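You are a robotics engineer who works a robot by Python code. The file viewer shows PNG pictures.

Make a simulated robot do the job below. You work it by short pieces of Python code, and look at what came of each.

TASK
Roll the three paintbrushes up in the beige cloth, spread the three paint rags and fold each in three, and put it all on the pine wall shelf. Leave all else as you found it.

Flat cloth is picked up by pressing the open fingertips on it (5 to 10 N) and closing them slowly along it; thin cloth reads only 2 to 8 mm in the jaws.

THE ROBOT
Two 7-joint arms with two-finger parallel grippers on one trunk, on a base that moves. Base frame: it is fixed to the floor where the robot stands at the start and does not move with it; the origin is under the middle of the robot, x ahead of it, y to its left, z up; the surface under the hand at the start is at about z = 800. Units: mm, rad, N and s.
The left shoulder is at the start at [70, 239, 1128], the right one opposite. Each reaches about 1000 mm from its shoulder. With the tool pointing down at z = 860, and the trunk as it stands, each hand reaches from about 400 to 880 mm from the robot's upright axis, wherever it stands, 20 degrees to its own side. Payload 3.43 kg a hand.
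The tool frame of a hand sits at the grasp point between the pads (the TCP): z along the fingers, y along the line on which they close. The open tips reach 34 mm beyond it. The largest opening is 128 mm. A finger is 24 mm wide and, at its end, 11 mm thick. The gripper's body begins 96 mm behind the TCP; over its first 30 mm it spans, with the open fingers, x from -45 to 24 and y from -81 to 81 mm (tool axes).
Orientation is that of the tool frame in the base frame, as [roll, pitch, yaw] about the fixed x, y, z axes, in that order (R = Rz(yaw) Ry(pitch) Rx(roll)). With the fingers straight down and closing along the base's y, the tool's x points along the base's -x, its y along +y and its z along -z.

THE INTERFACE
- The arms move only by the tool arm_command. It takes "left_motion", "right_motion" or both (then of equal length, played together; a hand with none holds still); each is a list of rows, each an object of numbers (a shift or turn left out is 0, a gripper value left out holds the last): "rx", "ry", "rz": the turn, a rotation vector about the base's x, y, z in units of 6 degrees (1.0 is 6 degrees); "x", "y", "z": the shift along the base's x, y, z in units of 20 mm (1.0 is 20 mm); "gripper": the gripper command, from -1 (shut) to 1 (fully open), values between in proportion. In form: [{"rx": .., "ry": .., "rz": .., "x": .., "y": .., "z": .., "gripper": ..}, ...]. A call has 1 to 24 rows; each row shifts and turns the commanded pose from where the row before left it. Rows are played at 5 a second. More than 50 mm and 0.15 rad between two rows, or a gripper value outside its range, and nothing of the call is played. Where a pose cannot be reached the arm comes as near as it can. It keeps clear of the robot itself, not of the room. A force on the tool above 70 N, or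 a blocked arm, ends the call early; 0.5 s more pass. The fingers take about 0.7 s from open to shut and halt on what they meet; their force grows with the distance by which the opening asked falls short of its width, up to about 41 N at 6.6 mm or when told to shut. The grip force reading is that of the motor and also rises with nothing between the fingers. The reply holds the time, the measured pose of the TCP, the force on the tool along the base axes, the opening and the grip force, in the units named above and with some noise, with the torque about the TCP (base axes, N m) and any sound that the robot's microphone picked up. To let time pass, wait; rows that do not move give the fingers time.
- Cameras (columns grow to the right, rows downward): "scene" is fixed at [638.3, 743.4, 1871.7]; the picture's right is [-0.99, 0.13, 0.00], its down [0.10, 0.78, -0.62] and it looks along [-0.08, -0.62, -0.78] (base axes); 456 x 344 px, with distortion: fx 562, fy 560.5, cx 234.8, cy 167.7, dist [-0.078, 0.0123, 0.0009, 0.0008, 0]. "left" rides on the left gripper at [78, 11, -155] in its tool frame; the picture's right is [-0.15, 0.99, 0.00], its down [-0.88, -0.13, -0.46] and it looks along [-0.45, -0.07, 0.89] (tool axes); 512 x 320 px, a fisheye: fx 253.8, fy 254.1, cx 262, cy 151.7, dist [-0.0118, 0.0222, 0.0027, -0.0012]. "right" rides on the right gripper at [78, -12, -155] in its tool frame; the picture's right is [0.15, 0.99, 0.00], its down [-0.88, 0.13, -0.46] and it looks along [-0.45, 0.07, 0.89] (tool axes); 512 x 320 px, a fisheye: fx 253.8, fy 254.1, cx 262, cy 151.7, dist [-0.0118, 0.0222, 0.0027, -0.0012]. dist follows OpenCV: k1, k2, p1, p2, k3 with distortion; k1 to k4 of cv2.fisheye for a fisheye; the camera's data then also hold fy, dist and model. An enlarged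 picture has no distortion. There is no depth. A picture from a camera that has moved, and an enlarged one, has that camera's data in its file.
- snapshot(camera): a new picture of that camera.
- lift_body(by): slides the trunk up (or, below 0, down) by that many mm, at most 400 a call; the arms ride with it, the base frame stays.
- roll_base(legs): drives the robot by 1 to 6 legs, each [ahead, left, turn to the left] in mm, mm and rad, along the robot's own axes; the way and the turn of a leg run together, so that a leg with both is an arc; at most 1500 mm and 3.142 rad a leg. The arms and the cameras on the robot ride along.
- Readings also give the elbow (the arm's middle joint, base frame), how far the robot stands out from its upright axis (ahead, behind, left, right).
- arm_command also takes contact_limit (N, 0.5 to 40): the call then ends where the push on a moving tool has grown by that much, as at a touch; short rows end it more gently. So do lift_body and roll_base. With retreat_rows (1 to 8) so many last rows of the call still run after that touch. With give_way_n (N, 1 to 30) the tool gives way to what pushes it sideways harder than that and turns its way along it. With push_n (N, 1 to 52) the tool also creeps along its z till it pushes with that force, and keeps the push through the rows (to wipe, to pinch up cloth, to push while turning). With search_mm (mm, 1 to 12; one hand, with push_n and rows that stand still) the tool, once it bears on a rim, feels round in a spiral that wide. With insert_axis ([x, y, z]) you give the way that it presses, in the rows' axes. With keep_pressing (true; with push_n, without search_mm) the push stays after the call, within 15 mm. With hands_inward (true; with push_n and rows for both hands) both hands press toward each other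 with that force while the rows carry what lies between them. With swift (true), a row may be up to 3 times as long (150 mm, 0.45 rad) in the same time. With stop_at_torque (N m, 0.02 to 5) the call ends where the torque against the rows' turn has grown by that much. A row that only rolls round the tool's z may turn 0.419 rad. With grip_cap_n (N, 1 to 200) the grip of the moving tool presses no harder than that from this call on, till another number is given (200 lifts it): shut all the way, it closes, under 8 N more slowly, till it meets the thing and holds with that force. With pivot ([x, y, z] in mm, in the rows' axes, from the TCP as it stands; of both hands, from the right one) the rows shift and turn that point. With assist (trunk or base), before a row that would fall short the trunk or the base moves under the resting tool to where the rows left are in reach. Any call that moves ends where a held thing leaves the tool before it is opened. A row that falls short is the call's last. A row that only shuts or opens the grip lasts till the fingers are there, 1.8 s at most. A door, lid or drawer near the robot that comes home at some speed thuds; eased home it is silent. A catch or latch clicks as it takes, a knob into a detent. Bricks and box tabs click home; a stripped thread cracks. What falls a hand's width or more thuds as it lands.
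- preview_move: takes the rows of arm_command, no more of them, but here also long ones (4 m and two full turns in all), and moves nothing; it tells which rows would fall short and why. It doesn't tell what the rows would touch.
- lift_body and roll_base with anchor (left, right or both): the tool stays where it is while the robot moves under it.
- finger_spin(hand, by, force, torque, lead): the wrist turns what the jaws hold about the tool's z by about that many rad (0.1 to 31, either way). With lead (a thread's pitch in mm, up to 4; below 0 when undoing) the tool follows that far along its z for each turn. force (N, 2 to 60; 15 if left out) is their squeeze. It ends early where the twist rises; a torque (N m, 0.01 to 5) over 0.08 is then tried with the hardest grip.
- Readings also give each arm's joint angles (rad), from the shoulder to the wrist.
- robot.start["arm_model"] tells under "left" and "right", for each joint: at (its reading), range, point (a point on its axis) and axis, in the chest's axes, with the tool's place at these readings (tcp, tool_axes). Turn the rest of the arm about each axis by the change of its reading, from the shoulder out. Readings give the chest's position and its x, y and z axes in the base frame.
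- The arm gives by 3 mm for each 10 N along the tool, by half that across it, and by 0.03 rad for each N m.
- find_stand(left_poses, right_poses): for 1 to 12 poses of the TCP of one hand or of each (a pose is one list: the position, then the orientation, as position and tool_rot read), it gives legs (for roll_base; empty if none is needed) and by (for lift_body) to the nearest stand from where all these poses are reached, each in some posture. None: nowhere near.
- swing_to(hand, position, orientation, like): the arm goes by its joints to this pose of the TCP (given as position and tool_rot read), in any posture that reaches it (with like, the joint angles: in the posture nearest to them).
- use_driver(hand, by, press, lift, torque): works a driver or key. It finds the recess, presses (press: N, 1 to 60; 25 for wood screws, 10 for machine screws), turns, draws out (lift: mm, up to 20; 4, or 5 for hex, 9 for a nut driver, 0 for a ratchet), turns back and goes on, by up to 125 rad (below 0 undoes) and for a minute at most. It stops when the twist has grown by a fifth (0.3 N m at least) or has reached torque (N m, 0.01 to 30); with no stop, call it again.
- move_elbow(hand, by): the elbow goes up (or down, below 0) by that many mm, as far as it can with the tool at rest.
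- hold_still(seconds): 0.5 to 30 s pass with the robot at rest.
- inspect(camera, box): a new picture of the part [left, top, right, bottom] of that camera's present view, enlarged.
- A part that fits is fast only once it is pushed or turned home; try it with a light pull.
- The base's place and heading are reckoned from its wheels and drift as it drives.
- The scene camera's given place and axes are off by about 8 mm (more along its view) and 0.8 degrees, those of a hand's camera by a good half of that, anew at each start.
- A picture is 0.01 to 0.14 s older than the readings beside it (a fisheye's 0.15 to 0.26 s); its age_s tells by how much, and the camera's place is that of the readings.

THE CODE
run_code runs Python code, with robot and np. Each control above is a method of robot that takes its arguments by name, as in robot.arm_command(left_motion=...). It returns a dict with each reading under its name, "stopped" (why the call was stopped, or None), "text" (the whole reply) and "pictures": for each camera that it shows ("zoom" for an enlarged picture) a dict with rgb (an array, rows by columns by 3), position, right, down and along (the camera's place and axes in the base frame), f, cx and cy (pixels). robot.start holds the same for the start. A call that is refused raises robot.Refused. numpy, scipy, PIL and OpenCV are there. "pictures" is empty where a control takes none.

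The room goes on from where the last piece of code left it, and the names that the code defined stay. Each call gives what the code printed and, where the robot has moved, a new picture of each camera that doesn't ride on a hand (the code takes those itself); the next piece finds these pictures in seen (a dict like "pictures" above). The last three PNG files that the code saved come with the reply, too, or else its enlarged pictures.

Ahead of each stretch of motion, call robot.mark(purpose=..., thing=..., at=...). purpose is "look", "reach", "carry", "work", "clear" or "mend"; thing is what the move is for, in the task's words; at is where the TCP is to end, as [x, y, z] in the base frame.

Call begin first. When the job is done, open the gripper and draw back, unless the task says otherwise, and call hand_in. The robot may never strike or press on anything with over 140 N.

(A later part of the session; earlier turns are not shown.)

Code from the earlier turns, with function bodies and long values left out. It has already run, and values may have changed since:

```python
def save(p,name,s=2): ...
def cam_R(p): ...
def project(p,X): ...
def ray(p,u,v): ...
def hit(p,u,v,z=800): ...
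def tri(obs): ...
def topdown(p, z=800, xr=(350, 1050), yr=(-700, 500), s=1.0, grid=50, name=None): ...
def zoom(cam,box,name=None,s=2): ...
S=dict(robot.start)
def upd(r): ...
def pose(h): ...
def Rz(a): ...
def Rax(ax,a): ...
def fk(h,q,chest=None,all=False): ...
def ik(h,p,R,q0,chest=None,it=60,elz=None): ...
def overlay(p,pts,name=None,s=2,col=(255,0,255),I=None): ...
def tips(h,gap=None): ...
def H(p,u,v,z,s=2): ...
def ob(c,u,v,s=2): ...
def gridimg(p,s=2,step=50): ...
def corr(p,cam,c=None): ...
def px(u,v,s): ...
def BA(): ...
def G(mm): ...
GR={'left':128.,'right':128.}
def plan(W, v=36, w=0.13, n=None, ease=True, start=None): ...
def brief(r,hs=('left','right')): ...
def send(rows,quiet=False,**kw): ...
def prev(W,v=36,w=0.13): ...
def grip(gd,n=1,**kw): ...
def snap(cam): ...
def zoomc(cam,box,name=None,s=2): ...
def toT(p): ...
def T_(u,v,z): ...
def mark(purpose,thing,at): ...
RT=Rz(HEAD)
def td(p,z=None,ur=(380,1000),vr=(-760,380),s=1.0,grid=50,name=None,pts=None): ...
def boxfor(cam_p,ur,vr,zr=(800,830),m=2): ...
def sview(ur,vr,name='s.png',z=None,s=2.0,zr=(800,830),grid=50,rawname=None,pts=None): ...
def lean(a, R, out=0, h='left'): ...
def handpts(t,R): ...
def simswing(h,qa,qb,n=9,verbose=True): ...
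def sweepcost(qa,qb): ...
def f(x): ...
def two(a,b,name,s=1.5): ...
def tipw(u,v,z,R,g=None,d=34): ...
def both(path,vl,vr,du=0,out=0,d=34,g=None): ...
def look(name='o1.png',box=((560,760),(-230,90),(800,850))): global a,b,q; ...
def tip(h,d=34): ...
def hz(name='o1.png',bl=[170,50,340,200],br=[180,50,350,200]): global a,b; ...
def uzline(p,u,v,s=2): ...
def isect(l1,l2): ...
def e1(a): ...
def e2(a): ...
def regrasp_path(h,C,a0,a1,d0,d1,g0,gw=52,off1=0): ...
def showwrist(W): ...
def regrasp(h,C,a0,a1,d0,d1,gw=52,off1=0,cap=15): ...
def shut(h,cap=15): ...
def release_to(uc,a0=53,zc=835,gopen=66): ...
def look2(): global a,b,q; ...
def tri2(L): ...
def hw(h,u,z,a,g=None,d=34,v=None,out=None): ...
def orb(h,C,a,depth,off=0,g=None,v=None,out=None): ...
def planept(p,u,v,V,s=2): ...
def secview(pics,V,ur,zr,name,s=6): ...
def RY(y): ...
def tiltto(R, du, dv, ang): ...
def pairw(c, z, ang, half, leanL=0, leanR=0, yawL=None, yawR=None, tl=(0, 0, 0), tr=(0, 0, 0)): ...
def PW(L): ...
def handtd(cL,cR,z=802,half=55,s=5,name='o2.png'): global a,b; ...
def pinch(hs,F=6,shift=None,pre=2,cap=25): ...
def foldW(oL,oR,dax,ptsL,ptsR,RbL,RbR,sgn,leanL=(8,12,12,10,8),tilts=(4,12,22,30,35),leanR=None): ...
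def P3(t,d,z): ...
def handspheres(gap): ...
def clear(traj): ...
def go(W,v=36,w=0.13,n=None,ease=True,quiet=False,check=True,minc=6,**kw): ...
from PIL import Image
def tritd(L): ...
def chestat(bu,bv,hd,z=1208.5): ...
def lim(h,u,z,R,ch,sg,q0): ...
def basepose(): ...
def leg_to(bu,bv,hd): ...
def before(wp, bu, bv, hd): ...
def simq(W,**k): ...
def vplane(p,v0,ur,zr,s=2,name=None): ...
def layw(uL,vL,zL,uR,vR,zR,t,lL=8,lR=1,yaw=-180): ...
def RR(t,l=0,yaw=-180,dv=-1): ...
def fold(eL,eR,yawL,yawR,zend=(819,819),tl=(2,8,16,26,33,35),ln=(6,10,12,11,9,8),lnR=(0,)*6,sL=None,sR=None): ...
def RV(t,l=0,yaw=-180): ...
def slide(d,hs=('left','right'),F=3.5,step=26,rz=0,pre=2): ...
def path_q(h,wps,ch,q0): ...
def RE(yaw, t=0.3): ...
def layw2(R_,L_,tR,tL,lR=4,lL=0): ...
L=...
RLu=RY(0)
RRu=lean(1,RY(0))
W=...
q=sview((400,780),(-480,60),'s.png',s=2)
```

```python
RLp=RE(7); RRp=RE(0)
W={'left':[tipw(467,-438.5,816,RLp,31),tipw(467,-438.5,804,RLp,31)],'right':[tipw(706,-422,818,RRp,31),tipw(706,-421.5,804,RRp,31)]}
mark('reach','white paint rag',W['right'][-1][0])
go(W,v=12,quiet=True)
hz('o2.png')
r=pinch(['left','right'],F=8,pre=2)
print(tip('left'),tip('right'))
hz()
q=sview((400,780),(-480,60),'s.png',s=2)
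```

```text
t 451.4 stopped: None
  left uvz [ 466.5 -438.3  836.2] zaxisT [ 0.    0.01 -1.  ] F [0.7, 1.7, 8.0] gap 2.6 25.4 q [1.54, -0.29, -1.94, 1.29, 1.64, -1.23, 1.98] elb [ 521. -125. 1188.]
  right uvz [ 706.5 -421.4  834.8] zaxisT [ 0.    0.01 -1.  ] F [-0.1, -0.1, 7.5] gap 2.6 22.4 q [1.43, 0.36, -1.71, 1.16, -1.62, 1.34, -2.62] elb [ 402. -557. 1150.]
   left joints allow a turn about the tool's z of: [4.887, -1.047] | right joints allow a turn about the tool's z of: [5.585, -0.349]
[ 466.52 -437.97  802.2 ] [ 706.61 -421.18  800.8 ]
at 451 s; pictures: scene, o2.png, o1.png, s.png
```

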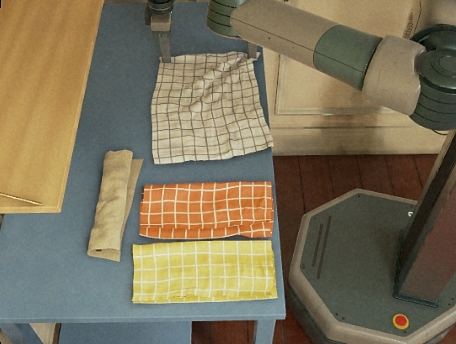

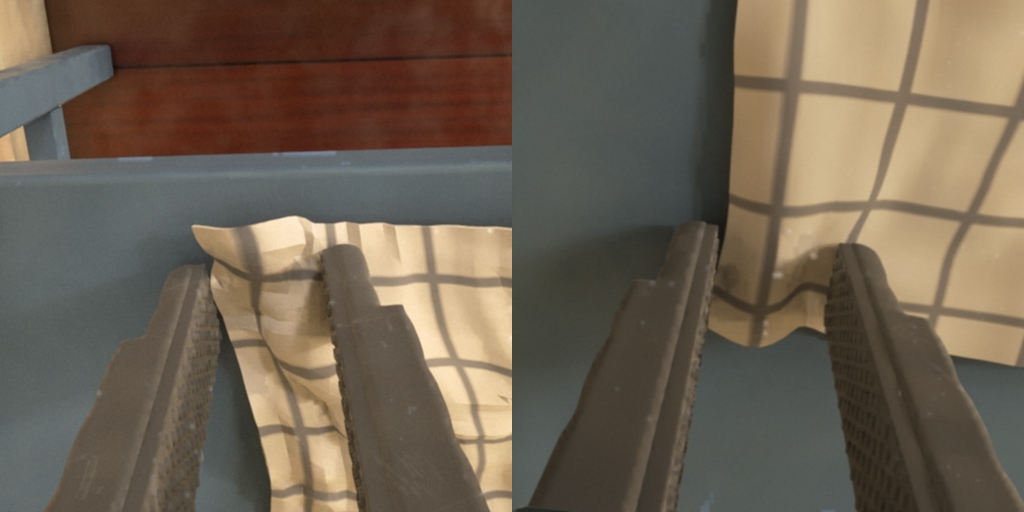

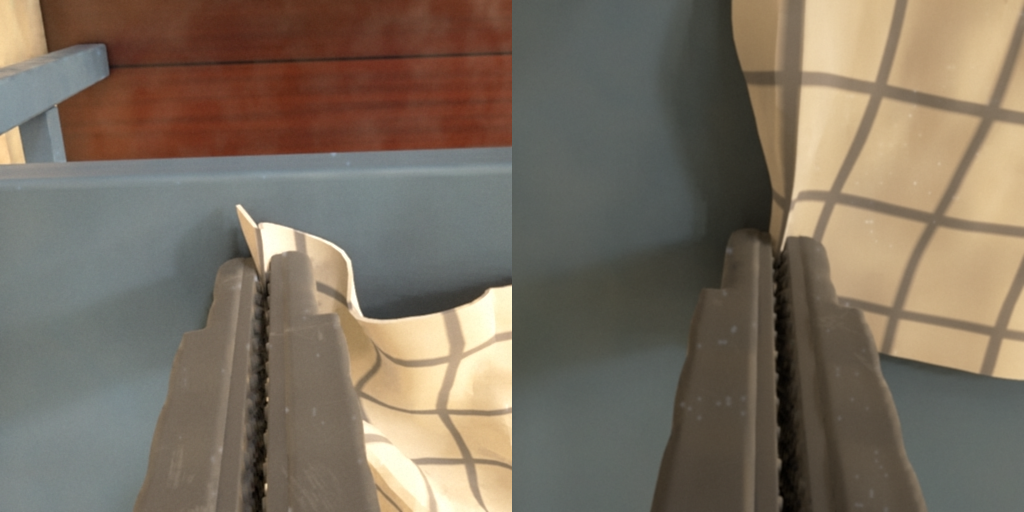

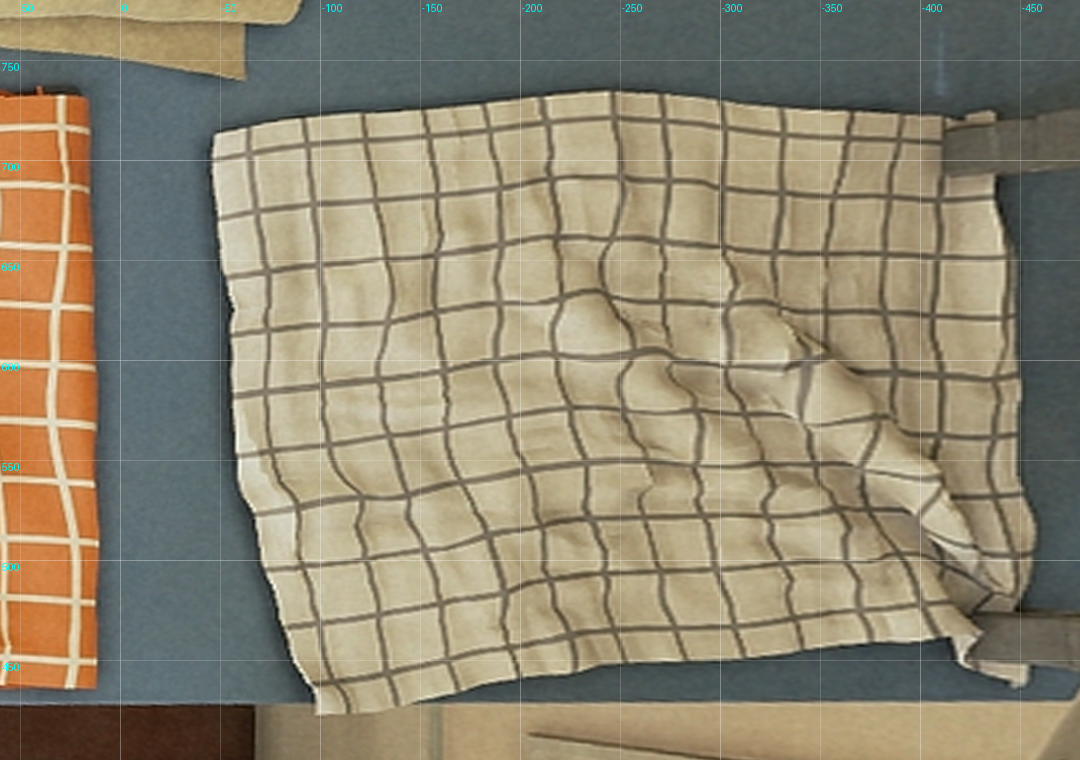

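```python
q=zoomc('scene',[205,38,275,92],'a.png',2)
az=zoomc('left',[230,90,400,230],'o1.png',2)
save(snap('right'),'b.png',2)
```

```text
at 451 s; pictures: a.png, o1.png, b.png
```

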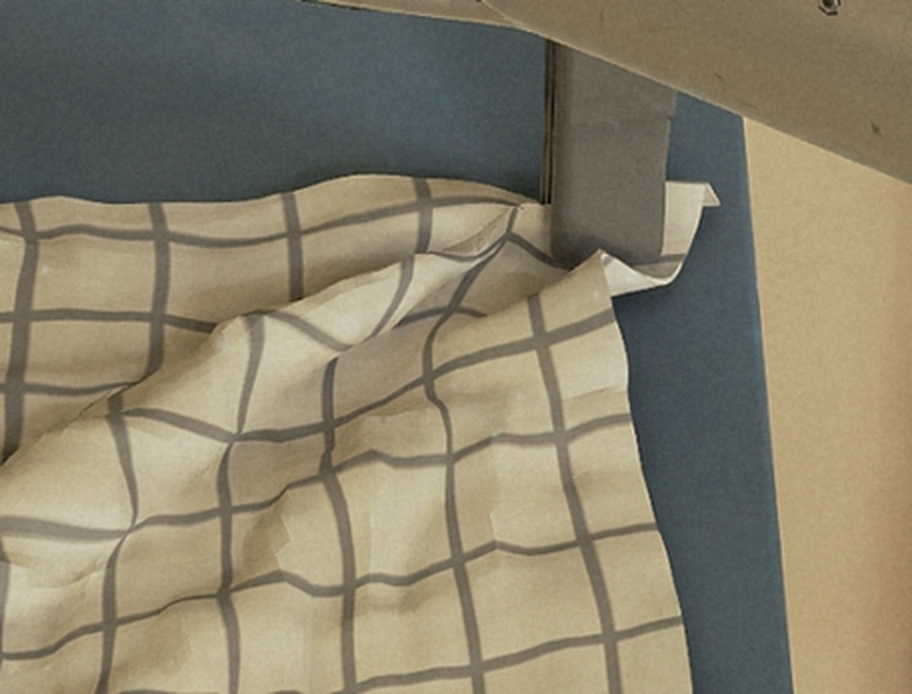

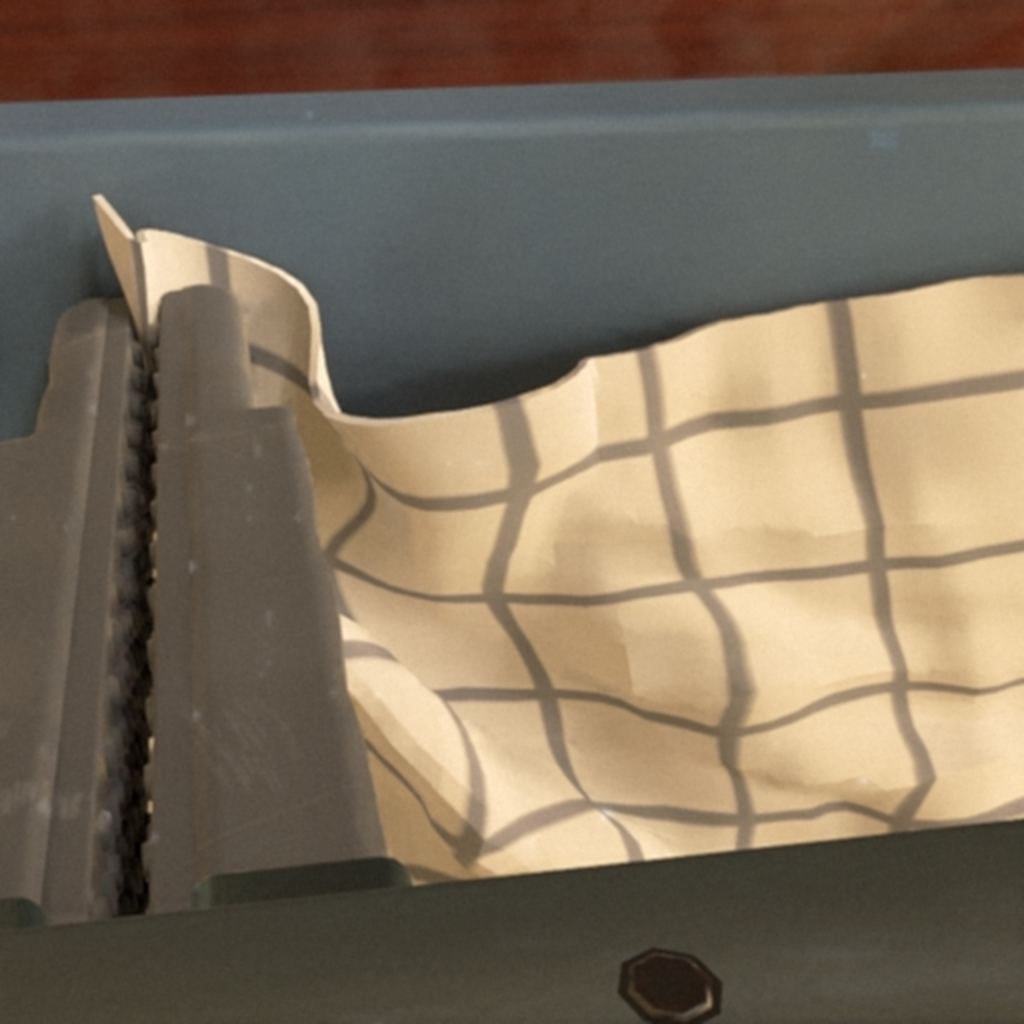

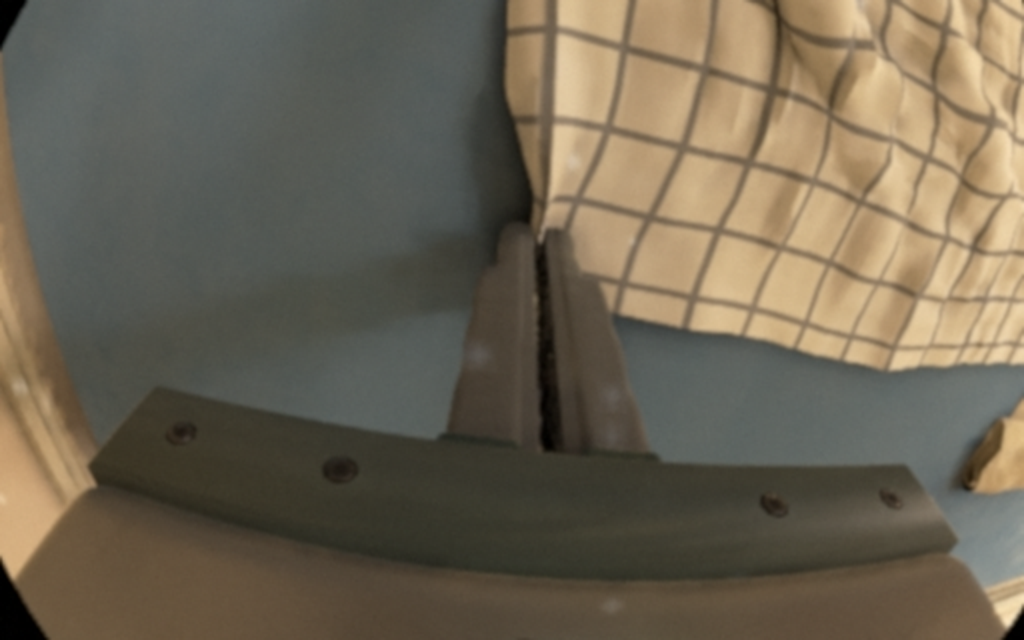

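```python
def RF2(t,yaw,l=0):
    a_=np.radians(yaw); return tiltto(lean(l,RY(yaw)),-np.sin(a_),np.cos(a_),t)
PL=[(470,-460,828),(478,-430,878),(480,-362,905),(476,-302,884),(473,-270,845),(472,-264,819)]
PR=[(708,-418,830),(708,-378,882),(708,-312,905),(709,-252,884),(710,-220,845),(710,-214,819)]
tl=(4,9,17,26,33,35)
W={'left':[tipw(*p,RF2(t,y)) for p,t,y in zip(PL,tl,(7,8,9,10,10,10))],'right':[tipw(*p,RF2(t,y,l)) for p,t,y,l in zip(PR,tl,(1,3,5,6,6,6),(1,2,2,1,0,0))]}
simq(W)
mark('work','white paint rag',W['right'][-1][0])
go(W,v=22,w=0.1)
print(tip('left'),tip('right'))
q=sview((400,780),(-480,60),'s.png',s=2)
hz(bl=[130,60,400,260],br=[140,0,410,200])
```

```text
{'hands': (71, 5), 'shelf': (62, 0), 'table': (82, 11), 'wall': (179, 1)} 11 {'left': {'err': np.float64(0.0), 'elv': (np.float64(-128.0), np.float64(168.0)), 'elzmin': np.float64(1149.0), 'q': [1.45, 0.43, -1.99, 2.24, 0.63, -0.89, 2.61]}, 'right': {'err': np.float64(0.0), 'elv': (np.float64(-554.0), np.float64(-285.0)), 'elzmin': np.float64(1147.0), 'q': [1.46, -0.31, -1.98, 0.87, -1.83, 1.66, -2.3]}}
clearance {'hands': (71, 7), 'shelf': (62, 0), 'table': (82, 17), 'wall': (176, 2)}
t 456.3 stopped: None
  left uvz [ 469.1 -243.6  844.6] zaxisT [ 0.1  -0.57 -0.82] F [0.3, 0.6, -1.4] gap 2.6 25.3 q [1.43, 0.44, -1.96, 2.26, 0.64, -0.92, 2.59] elb [ 600.  173. 1137.]
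  right uvz [ 707.9 -195.3  842.9] zaxisT [ 0.06 -0.57 -0.82] F [0.4, 2.2, 0.5] gap 2.6 21.3 q [1.47, -0.29, -1.98, 0.91, -1.83, 1.67, -2.27] elb [ 470. -292. 1153.]
   left joints allow a turn about the tool's z of: [6.283, -1.745] | right joints allow a turn about the tool's z of: [5.411, -0.698]
[ 472.43 -262.91  816.78] [ 709.94 -214.7   815.04]
at 456 s; pictures: scene, s.png, o1.png
```

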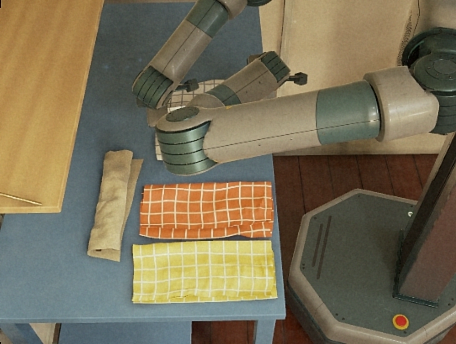

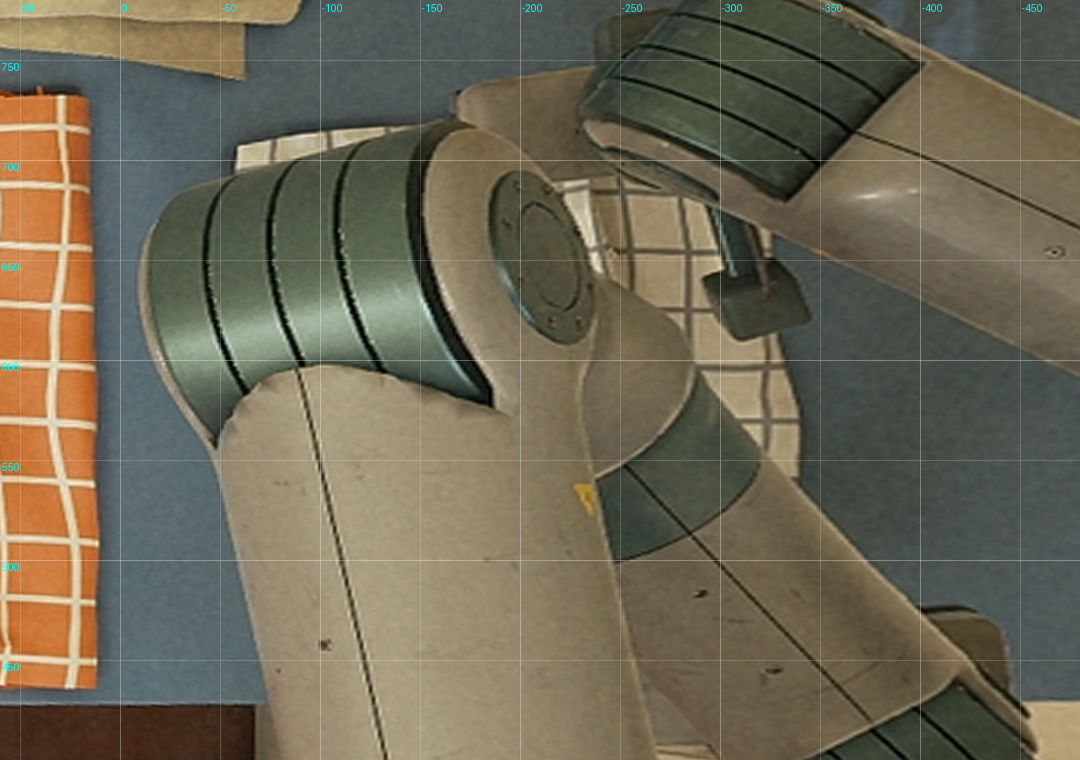

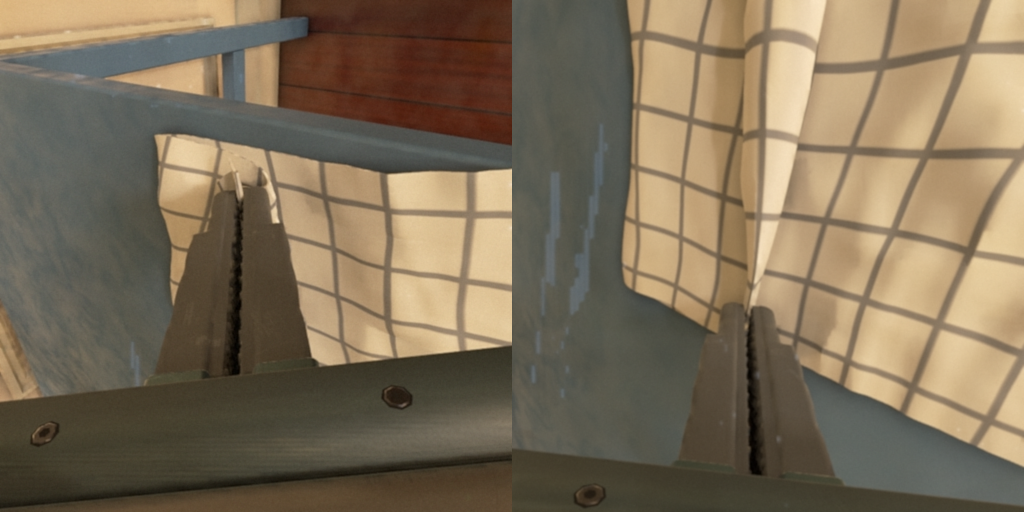

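```python
az=zoomc('left',[205,110,315,220],'o1.png',2)
a=snap('left'); b=snap('right')
I1=td(zoomc('left',[150,60,450,260]),805,(410,560),(-380,-80),3.5,10); I2=td(zoomc('right',[140,0,440,200]),805,(590,760),(-360,-60),3.5,10)
Image.fromarray(np.vstack([np.array(I2),np.array(I1)])).save('o2.png')
```

```text
at 456 s; pictures: o1.png, o2.png
```

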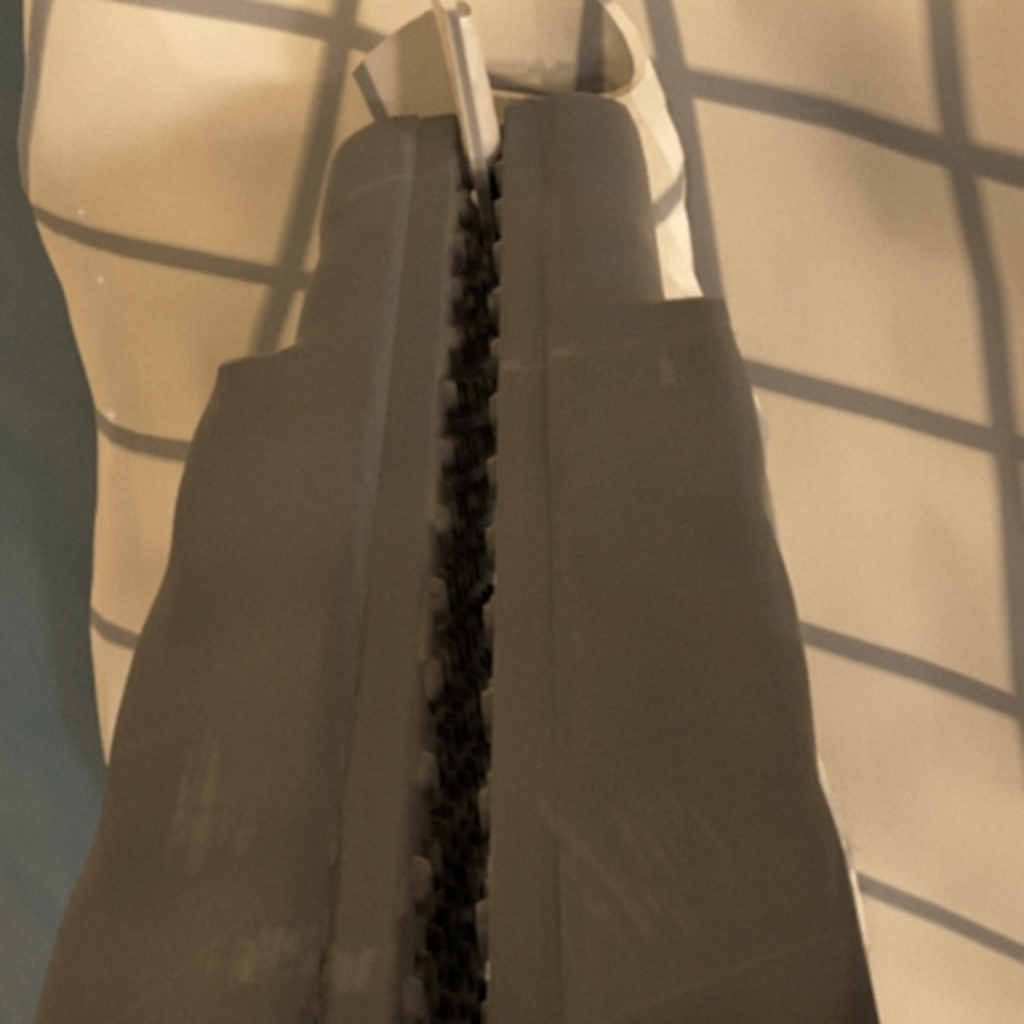

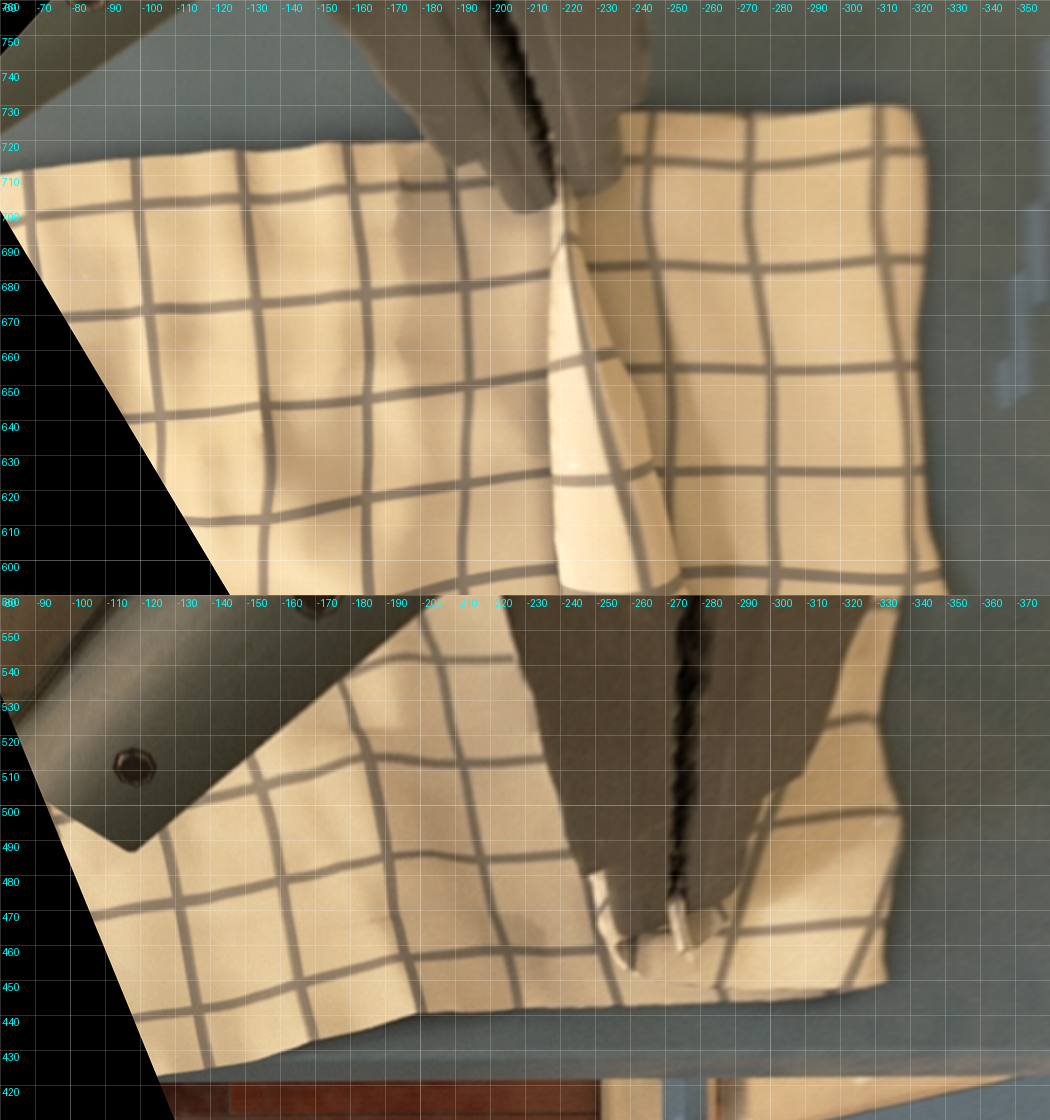

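```python
PL=[(474,-275,850),(477,-305,884),(478,-350,897),(474,-400,872),(470,-432,832),(468,-441,808)]
PR=[(710,-224,850),(709,-256,886),(708,-315,905),(707,-378,880),(706,-418,835),(706,-432,808)]
tl=(31,25,15,7,2,0)
W={'left':[tipw(*p,RF2(t,y)) for p,t,y in zip(PL,tl,(10,9,8,6,4,3))],'right':[tipw(*p,RF2(t,y,l)) for p,t,y,l in zip(PR,tl,(6,5,4,2,1,0),(0,1,2,2,1,1))]}
W['left']+=[tipw(468,-444,803,RF2(0,3),4),tipw(467,-454,803,RF2(0,3),40),tipw(467,-452,835,RF2(0,3),40)]
W['right']+=[tipw(706,-435,803,RF2(0,0,1),4),tipw(706,-447,803,RF2(0,0,1),32),tipw(706,-445,835,RF2(0,0,1),32)]
W1={h:W[h][:6] for h in W}; W2={h:W[h][6:] for h in W}
simq(W)
mark('mend','white paint rag',W['right'][-1][0])
go(W1,v=24,w=0.11,quiet=True)
go(W2,v=10,grip_cap_n=200)
handtd((475,-440),(700,-430),half=55,s=5)
q=sview((400,780),(-520,20),'s.png',s=2)
q=zoomc('scene',[205,38,275,92],'a.png',2)
```

```text
{'hands': (70, 6), 'shelf': (67, 10), 'table': (78, 0), 'wall': (173, 11)} 12 {'left': {'err': np.float64(0.0), 'elv': (np.float64(-139.0), np.float64(174.0)), 'elzmin': np.float64(1137.0), 'q': [1.61, -0.33, -1.94, 1.25, 1.74, -1.23, 1.87]}, 'right': {'err': np.float64(0.0), 'elv': (np.float64(-573.0), np.float64(-288.0)), 'elzmin': np.float64(1149.0), 'q': [1.48, 0.41, -1.69, 1.18, -1.6, 1.37, -2.65]}}
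clearance {'hands': (75, 1), 'shelf': (66, 0), 'table': (130, 2), 'wall': (173, 3)}
t 462.7 stopped: None
  left uvz [ 467.2 -452.5  869. ] zaxisT [ 0.01 -0.   -1.  ] F [-0.1, 0.5, 0.1] gap 40.0 0.0 q [1.6, -0.31, -1.91, 1.28, 1.7, -1.25, 1.9] elb [ 517. -132. 1210.]
  right uvz [ 705.5 -445.3  869.2] zaxisT [ 0.02 -0.   -1.  ] F [0.2, 1.1, 0.9] gap 32.5 0.0 q [1.48, 0.42, -1.69, 1.21, -1.61, 1.38, -2.62] elb [ 392. -577. 1168.]
   left joints allow a turn about the tool's z of: [4.887, -1.222] | right joints allow a turn about the tool's z of: [5.585, -0.349]
at 463 s; pictures: scene, o2.png, s.png, a.png
```

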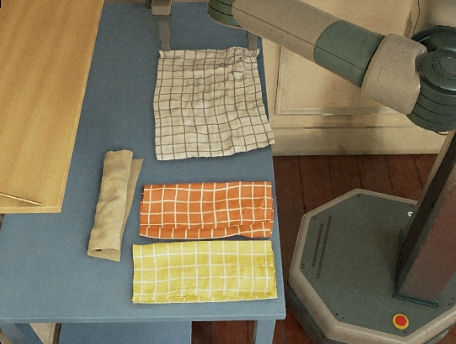

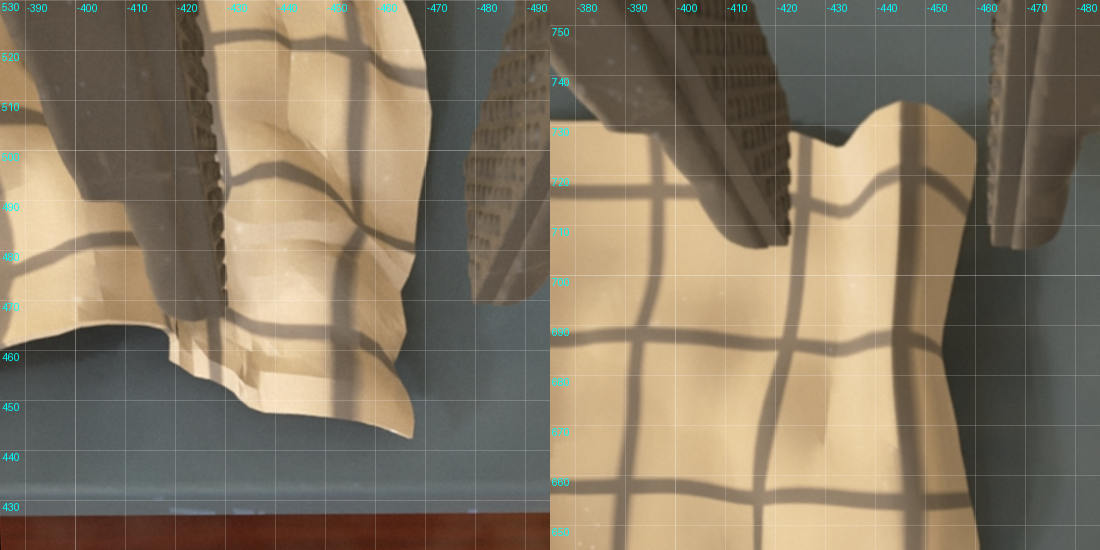

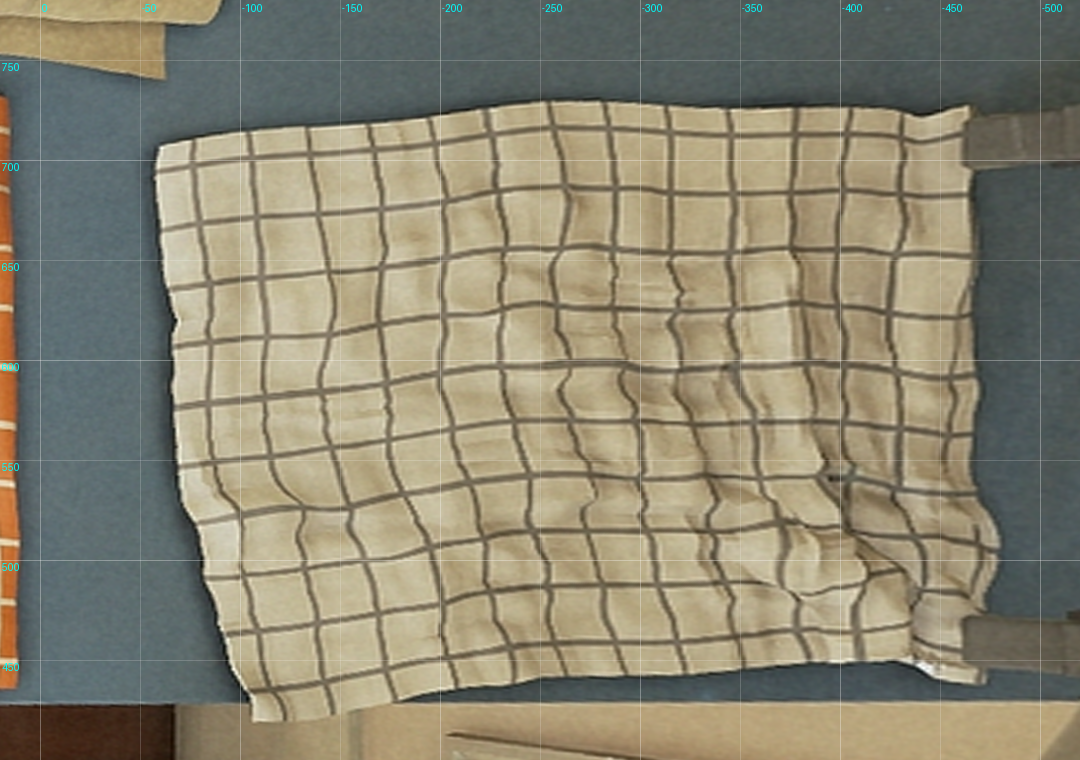

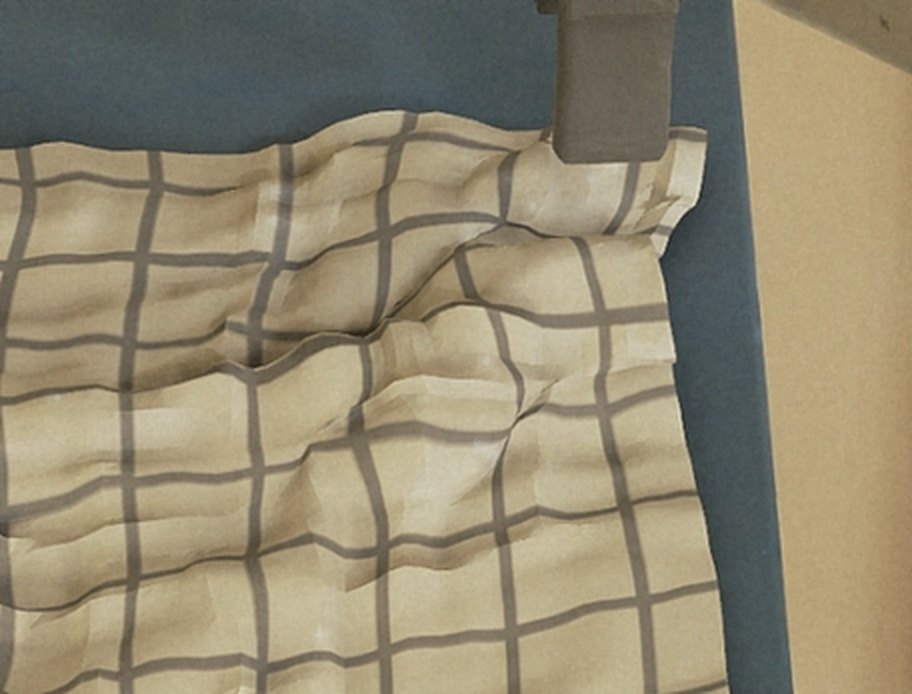

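```python
RLp=RY(2)
W={'left':[tipw(466,-422,833,RLp,58),tipw(466,-416,820,RLp,60),tipw(466,-416,802.6,RLp,60)]}
mark('mend','white paint rag',W['left'][-1][0])
go(W,v=14,quiet=True)
az=zoomc('left',[150,70,400,230],'o2.png',1)
def spreadf(h,g1,d,F=4,n=5,pre=2):
    gs=np.linspace(GR[h],g1,n+1)[1:]
    rows=[dict(gripper=G(GR[h]))]*pre+[dict(zip('xyz',map(float,RT.apply([*d,0])/n/20)),gripper=G(g)) for g in gs]+[dict(gripper=G(g1))]
    return send({h:rows},push_n=F)
spreadf('left',104,np.array([0,-20.]))
print(tip('left'))
q=zoomc('scene',[205,30,285,92],'a.png',2)
az=zoomc('left',[130,70,420,230],'o1.png',2)
```

```text
t 466.6 stopped: None
  left uvz [ 467.  -435.1  836. ] zaxisT [-0.01 -0.   -1.  ] F [0.0, 2.1, 4.7] gap 104.0 0.2 q [1.56, -0.28, -1.94, 1.32, 1.66, -1.21, 1.9] elb [ 525. -120. 1191.]
   left joints allow a turn about the tool's z of: [4.887, -1.222]
[ 466.73 -435.15  802.  ]
at 467 s; pictures: scene, o2.png, a.png, o1.png
```

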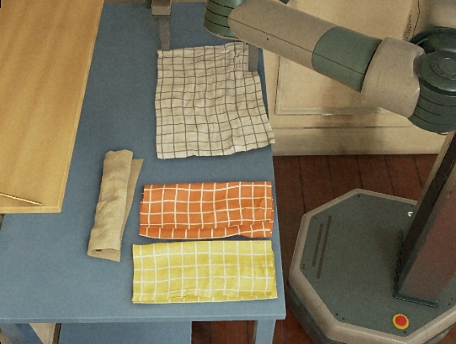

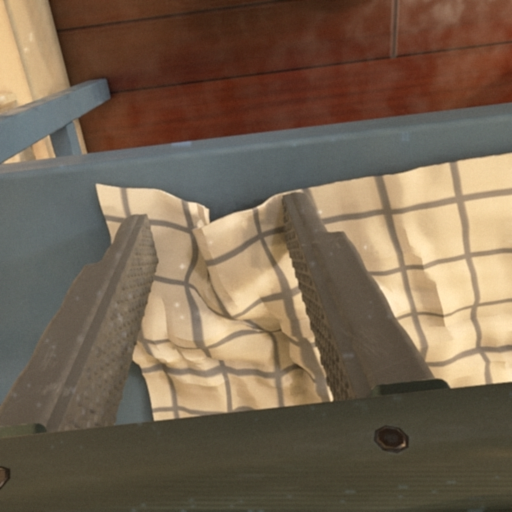

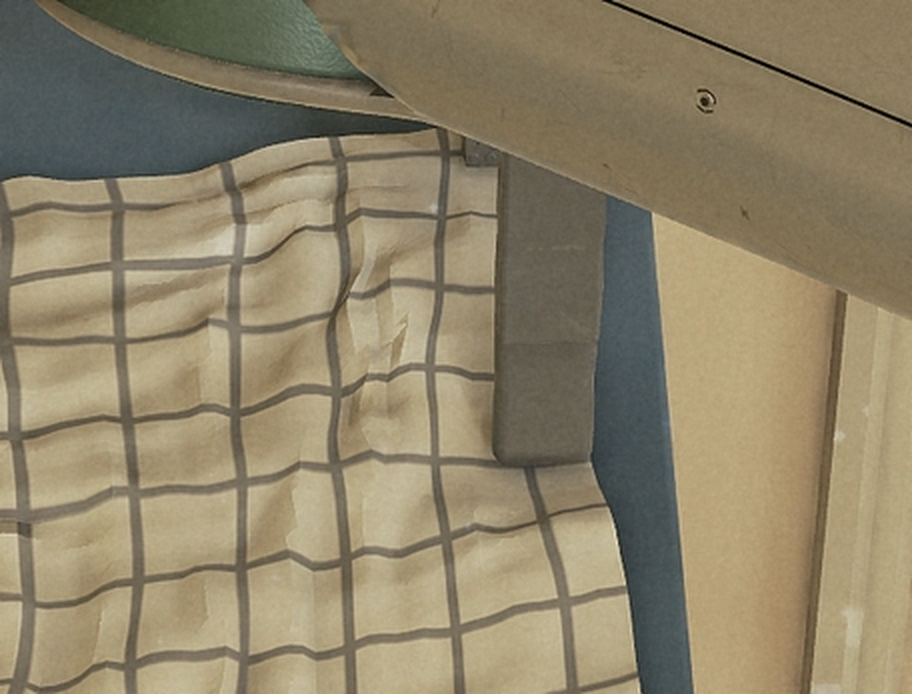

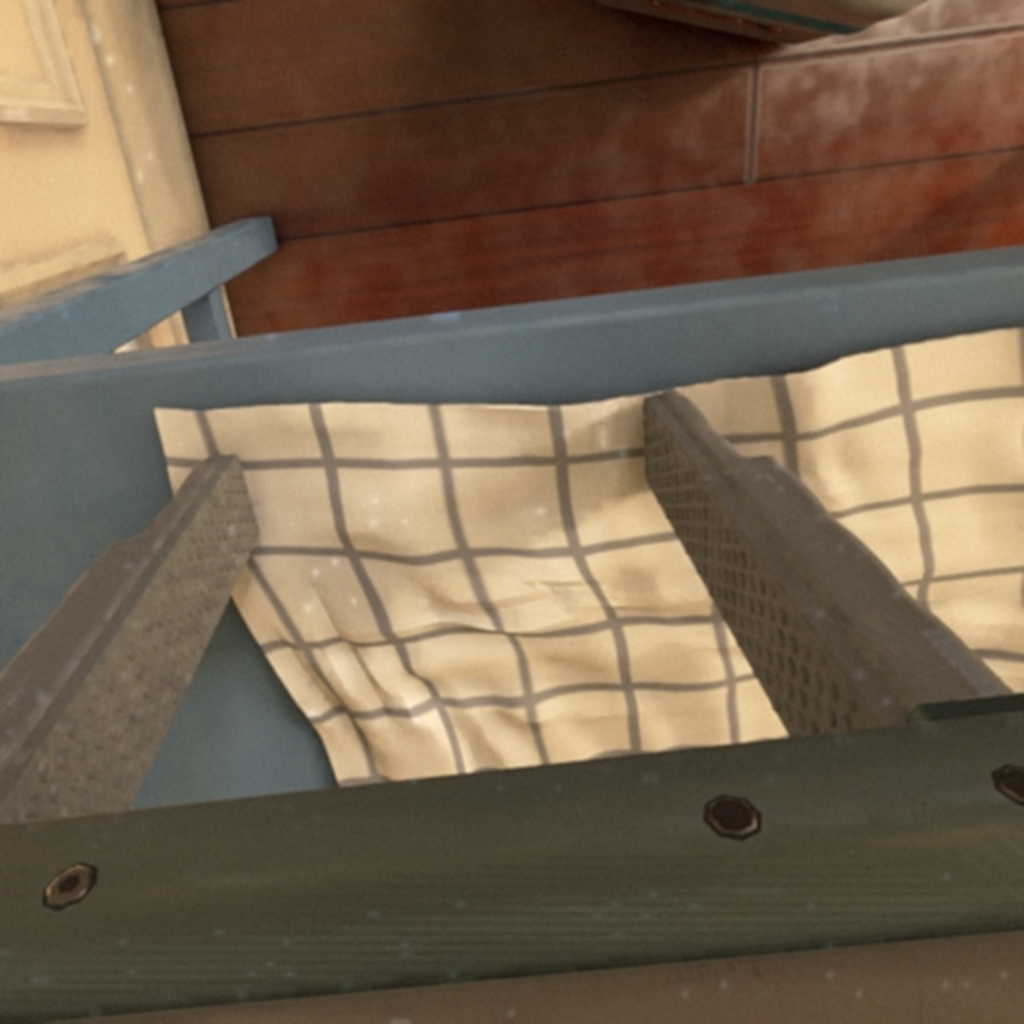

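```python
W={'left':[tipw(467,-434,830,RY(2),100),tipw(462,-380,852,RY(5),80),tipw(449,-160,850,RY(15),36),tipw(447,-113,830,RY(17),31)],
   'right':[tipw(705,-443,840,RY(0),32),tipw(702,-380,852,RY(1),32),tipw(690,-125,850,RY(6),31),tipw(686,-76,830,RY(7),31)]}
simq(W)
mark('reach','white paint rag',W['right'][-1][0])
go(W,v=32)
handtd((455,-105),(680,-72),half=45,s=6)
print(tip('left'),tip('right'))
```

```text
{'hands': (73, 1), 'shelf': (67, 1), 'table': (129, 0), 'wall': (182, 0)} 13 {'left': {'err': np.float64(0.0), 'elv': (np.float64(-122.0), np.float64(143.0)), 'elzmin': np.float64(1188.0), 'q': [1.73, 0.37, -2.11, 2.31, 1.35, -1.12, 2.53]}, 'right': {'err': np.float64(0.0), 'elv': (np.float64(-575.0), np.float64(-333.0)), 'elzmin': np.float64(1152.0), 'q': [1.45, -0.19, -1.7, 1.05, -1.62, 1.42, -2.29]}}
clearance {'hands': (72, 1), 'shelf': (66, 2), 'table': (129, 0), 'wall': (182, 0)}
t 470.9 stopped: None
  left uvz [ 446.9 -113.4  863.3] zaxisT [ 0.01  0.   -1.  ] F [-0.1, 0.5, 0.3] gap 31.5 0.0 q [1.72, 0.36, -2.1, 2.32, 1.33, -1.14, 2.55] elb [ 606.  140. 1252.]
  right uvz [686.  -76.  863.8] zaxisT [ 0. -0. -1.] F [0.9, 1.4, 1.1] gap 32.5 0.1 q [1.45, -0.18, -1.7, 1.08, -1.63, 1.42, -2.26] elb [ 472. -335. 1155.]
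   left joints allow a turn about the tool's z of: [5.76, -0.524] | right joints allow a turn about the tool's z of: [5.236, -0.698]
[ 447.08 -113.3   829.3 ] [686.06 -76.13 829.8 ]
at 471 s; pictures: scene, o2.png
```

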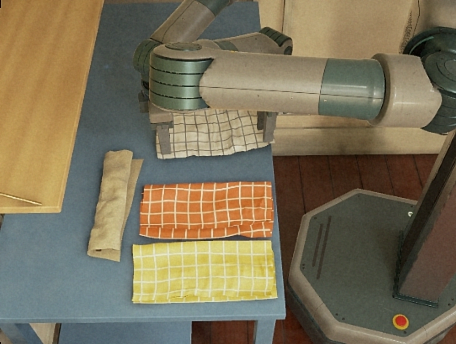

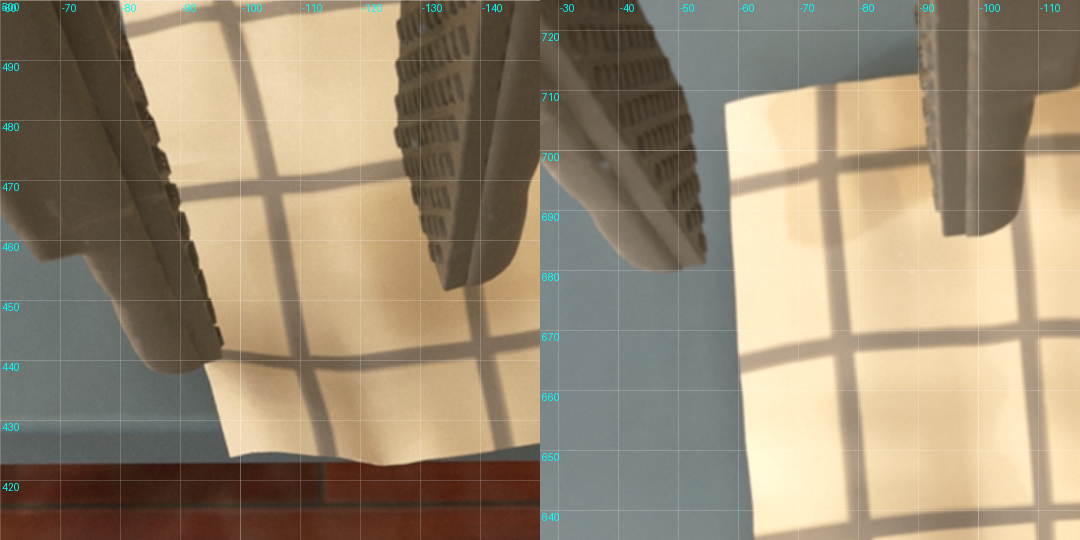

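```python
RLp=RE(11,-0.3); RRp=RE(4,-0.3)
W={'left':[tipw(448,-108.5,818,RLp,31),tipw(448.5,-108.5,805,RLp,31)],'right':[tipw(687,-74.5,818,RRp,31),tipw(687,-74.5,805,RRp,31)]}
mark('reach','white paint rag',W['right'][-1][0])
go(W,v=12,quiet=True)
print(tip('left'),tip('right'))
hz()
```

```text
[ 448.   -109.25  805.1 ] [687.23 -74.66 804.7 ]
at 472 s; pictures: scene, o1.png
```

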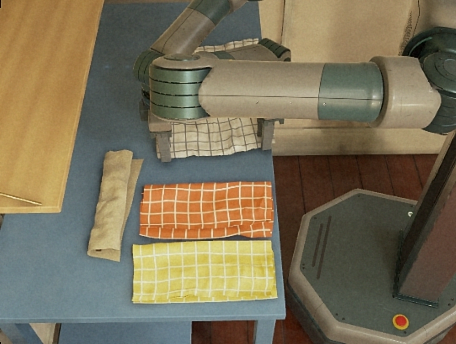

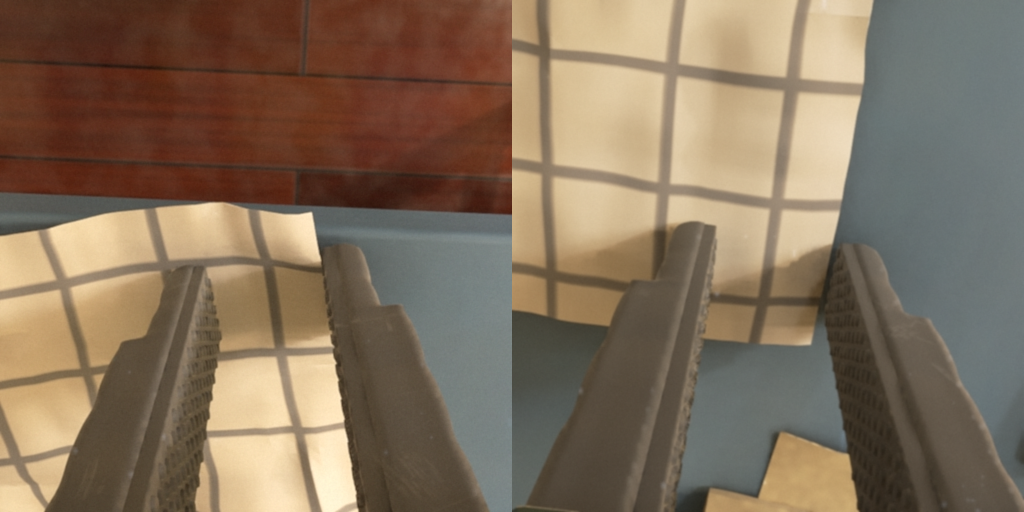

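```python
go({'left':[tipw(448,-109.2,802.8,RLp,31)],'right':[tipw(687.2,-74.7,802.4,RRp,31)]},n=1,quiet=True)
r=pinch(['left','right'],F=8,pre=2)
hz('o2.png')
if min(S['left_finger_gap'],S['right_finger_gap'])>1:
    W={'left':[tipw(452,-98,812,RF2(2,8)),tipw(467,-52,815,RF2(2,1))],'right':[tipw(690,-69,812,RF2(2,3)),tipw(709,-50,815,RF2(2,0))]}
    mark('work','white paint rag',W['right'][-1][0])
    go(W,v=16)
print(tip('left'),tip('right'))
hz(bl=[60,60,330,260],br=[100,0,370,200])
q=sview((400,780),(-520,20),'s.png',s=2)
```

```text
t 475.5 stopped: None
  left uvz [ 448.  -109.2  835.8] zaxisT [ 0.   -0.01 -1.  ] F [-0.4, 0.2, 8.0] gap 2.1 25.9 q [1.66, 0.38, -2.14, 2.3, 1.25, -1.11, 2.45] elb [ 607.  146. 1229.]
  right uvz [687.4 -74.9 835. ] zaxisT [ 0. -0. -1.] F [1.2, -0.4, 8.1] gap 2.6 25.0 q [1.41, -0.2, -1.72, 1.03, -1.65, 1.39, -2.24] elb [ 469. -328. 1137.]
   left joints allow a turn about the tool's z of: [5.585, -0.698] | right joints allow a turn about the tool's z of: [5.236, -0.698]
clearance {'hands': (80, 3), 'shelf': (59, 6), 'table': (128, 0), 'wall': (519, 0)}
t 477.3 stopped: None
  left uvz [467.5 -50.3 846.3] zaxisT [-0.   -0.03 -1.  ] F [-0.1, 0.4, 0.4] gap 2.1 25.8 q [1.74, 0.54, -2.22, 2.37, 1.23, -1.06, 2.17] elb [ 597.  217. 1252.]
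  right uvz [709.1 -48.5 846. ] zaxisT [-0.   -0.04 -1.  ] F [0.5, 0.8, 0.5] gap 2.6 25.7 q [1.42, -0.33, -1.72, 0.81, -1.63, 1.43, -2.27] elb [ 467. -272. 1144.]
   left joints allow a turn about the tool's z of: [5.236, -0.873] | right joints allow a turn about the tool's z of: [5.236, -0.698]
[467.36 -51.21 812.31] [709.01 -49.93 812.03]
at 477 s; pictures: scene, o2.png, o1.png, s.png
```

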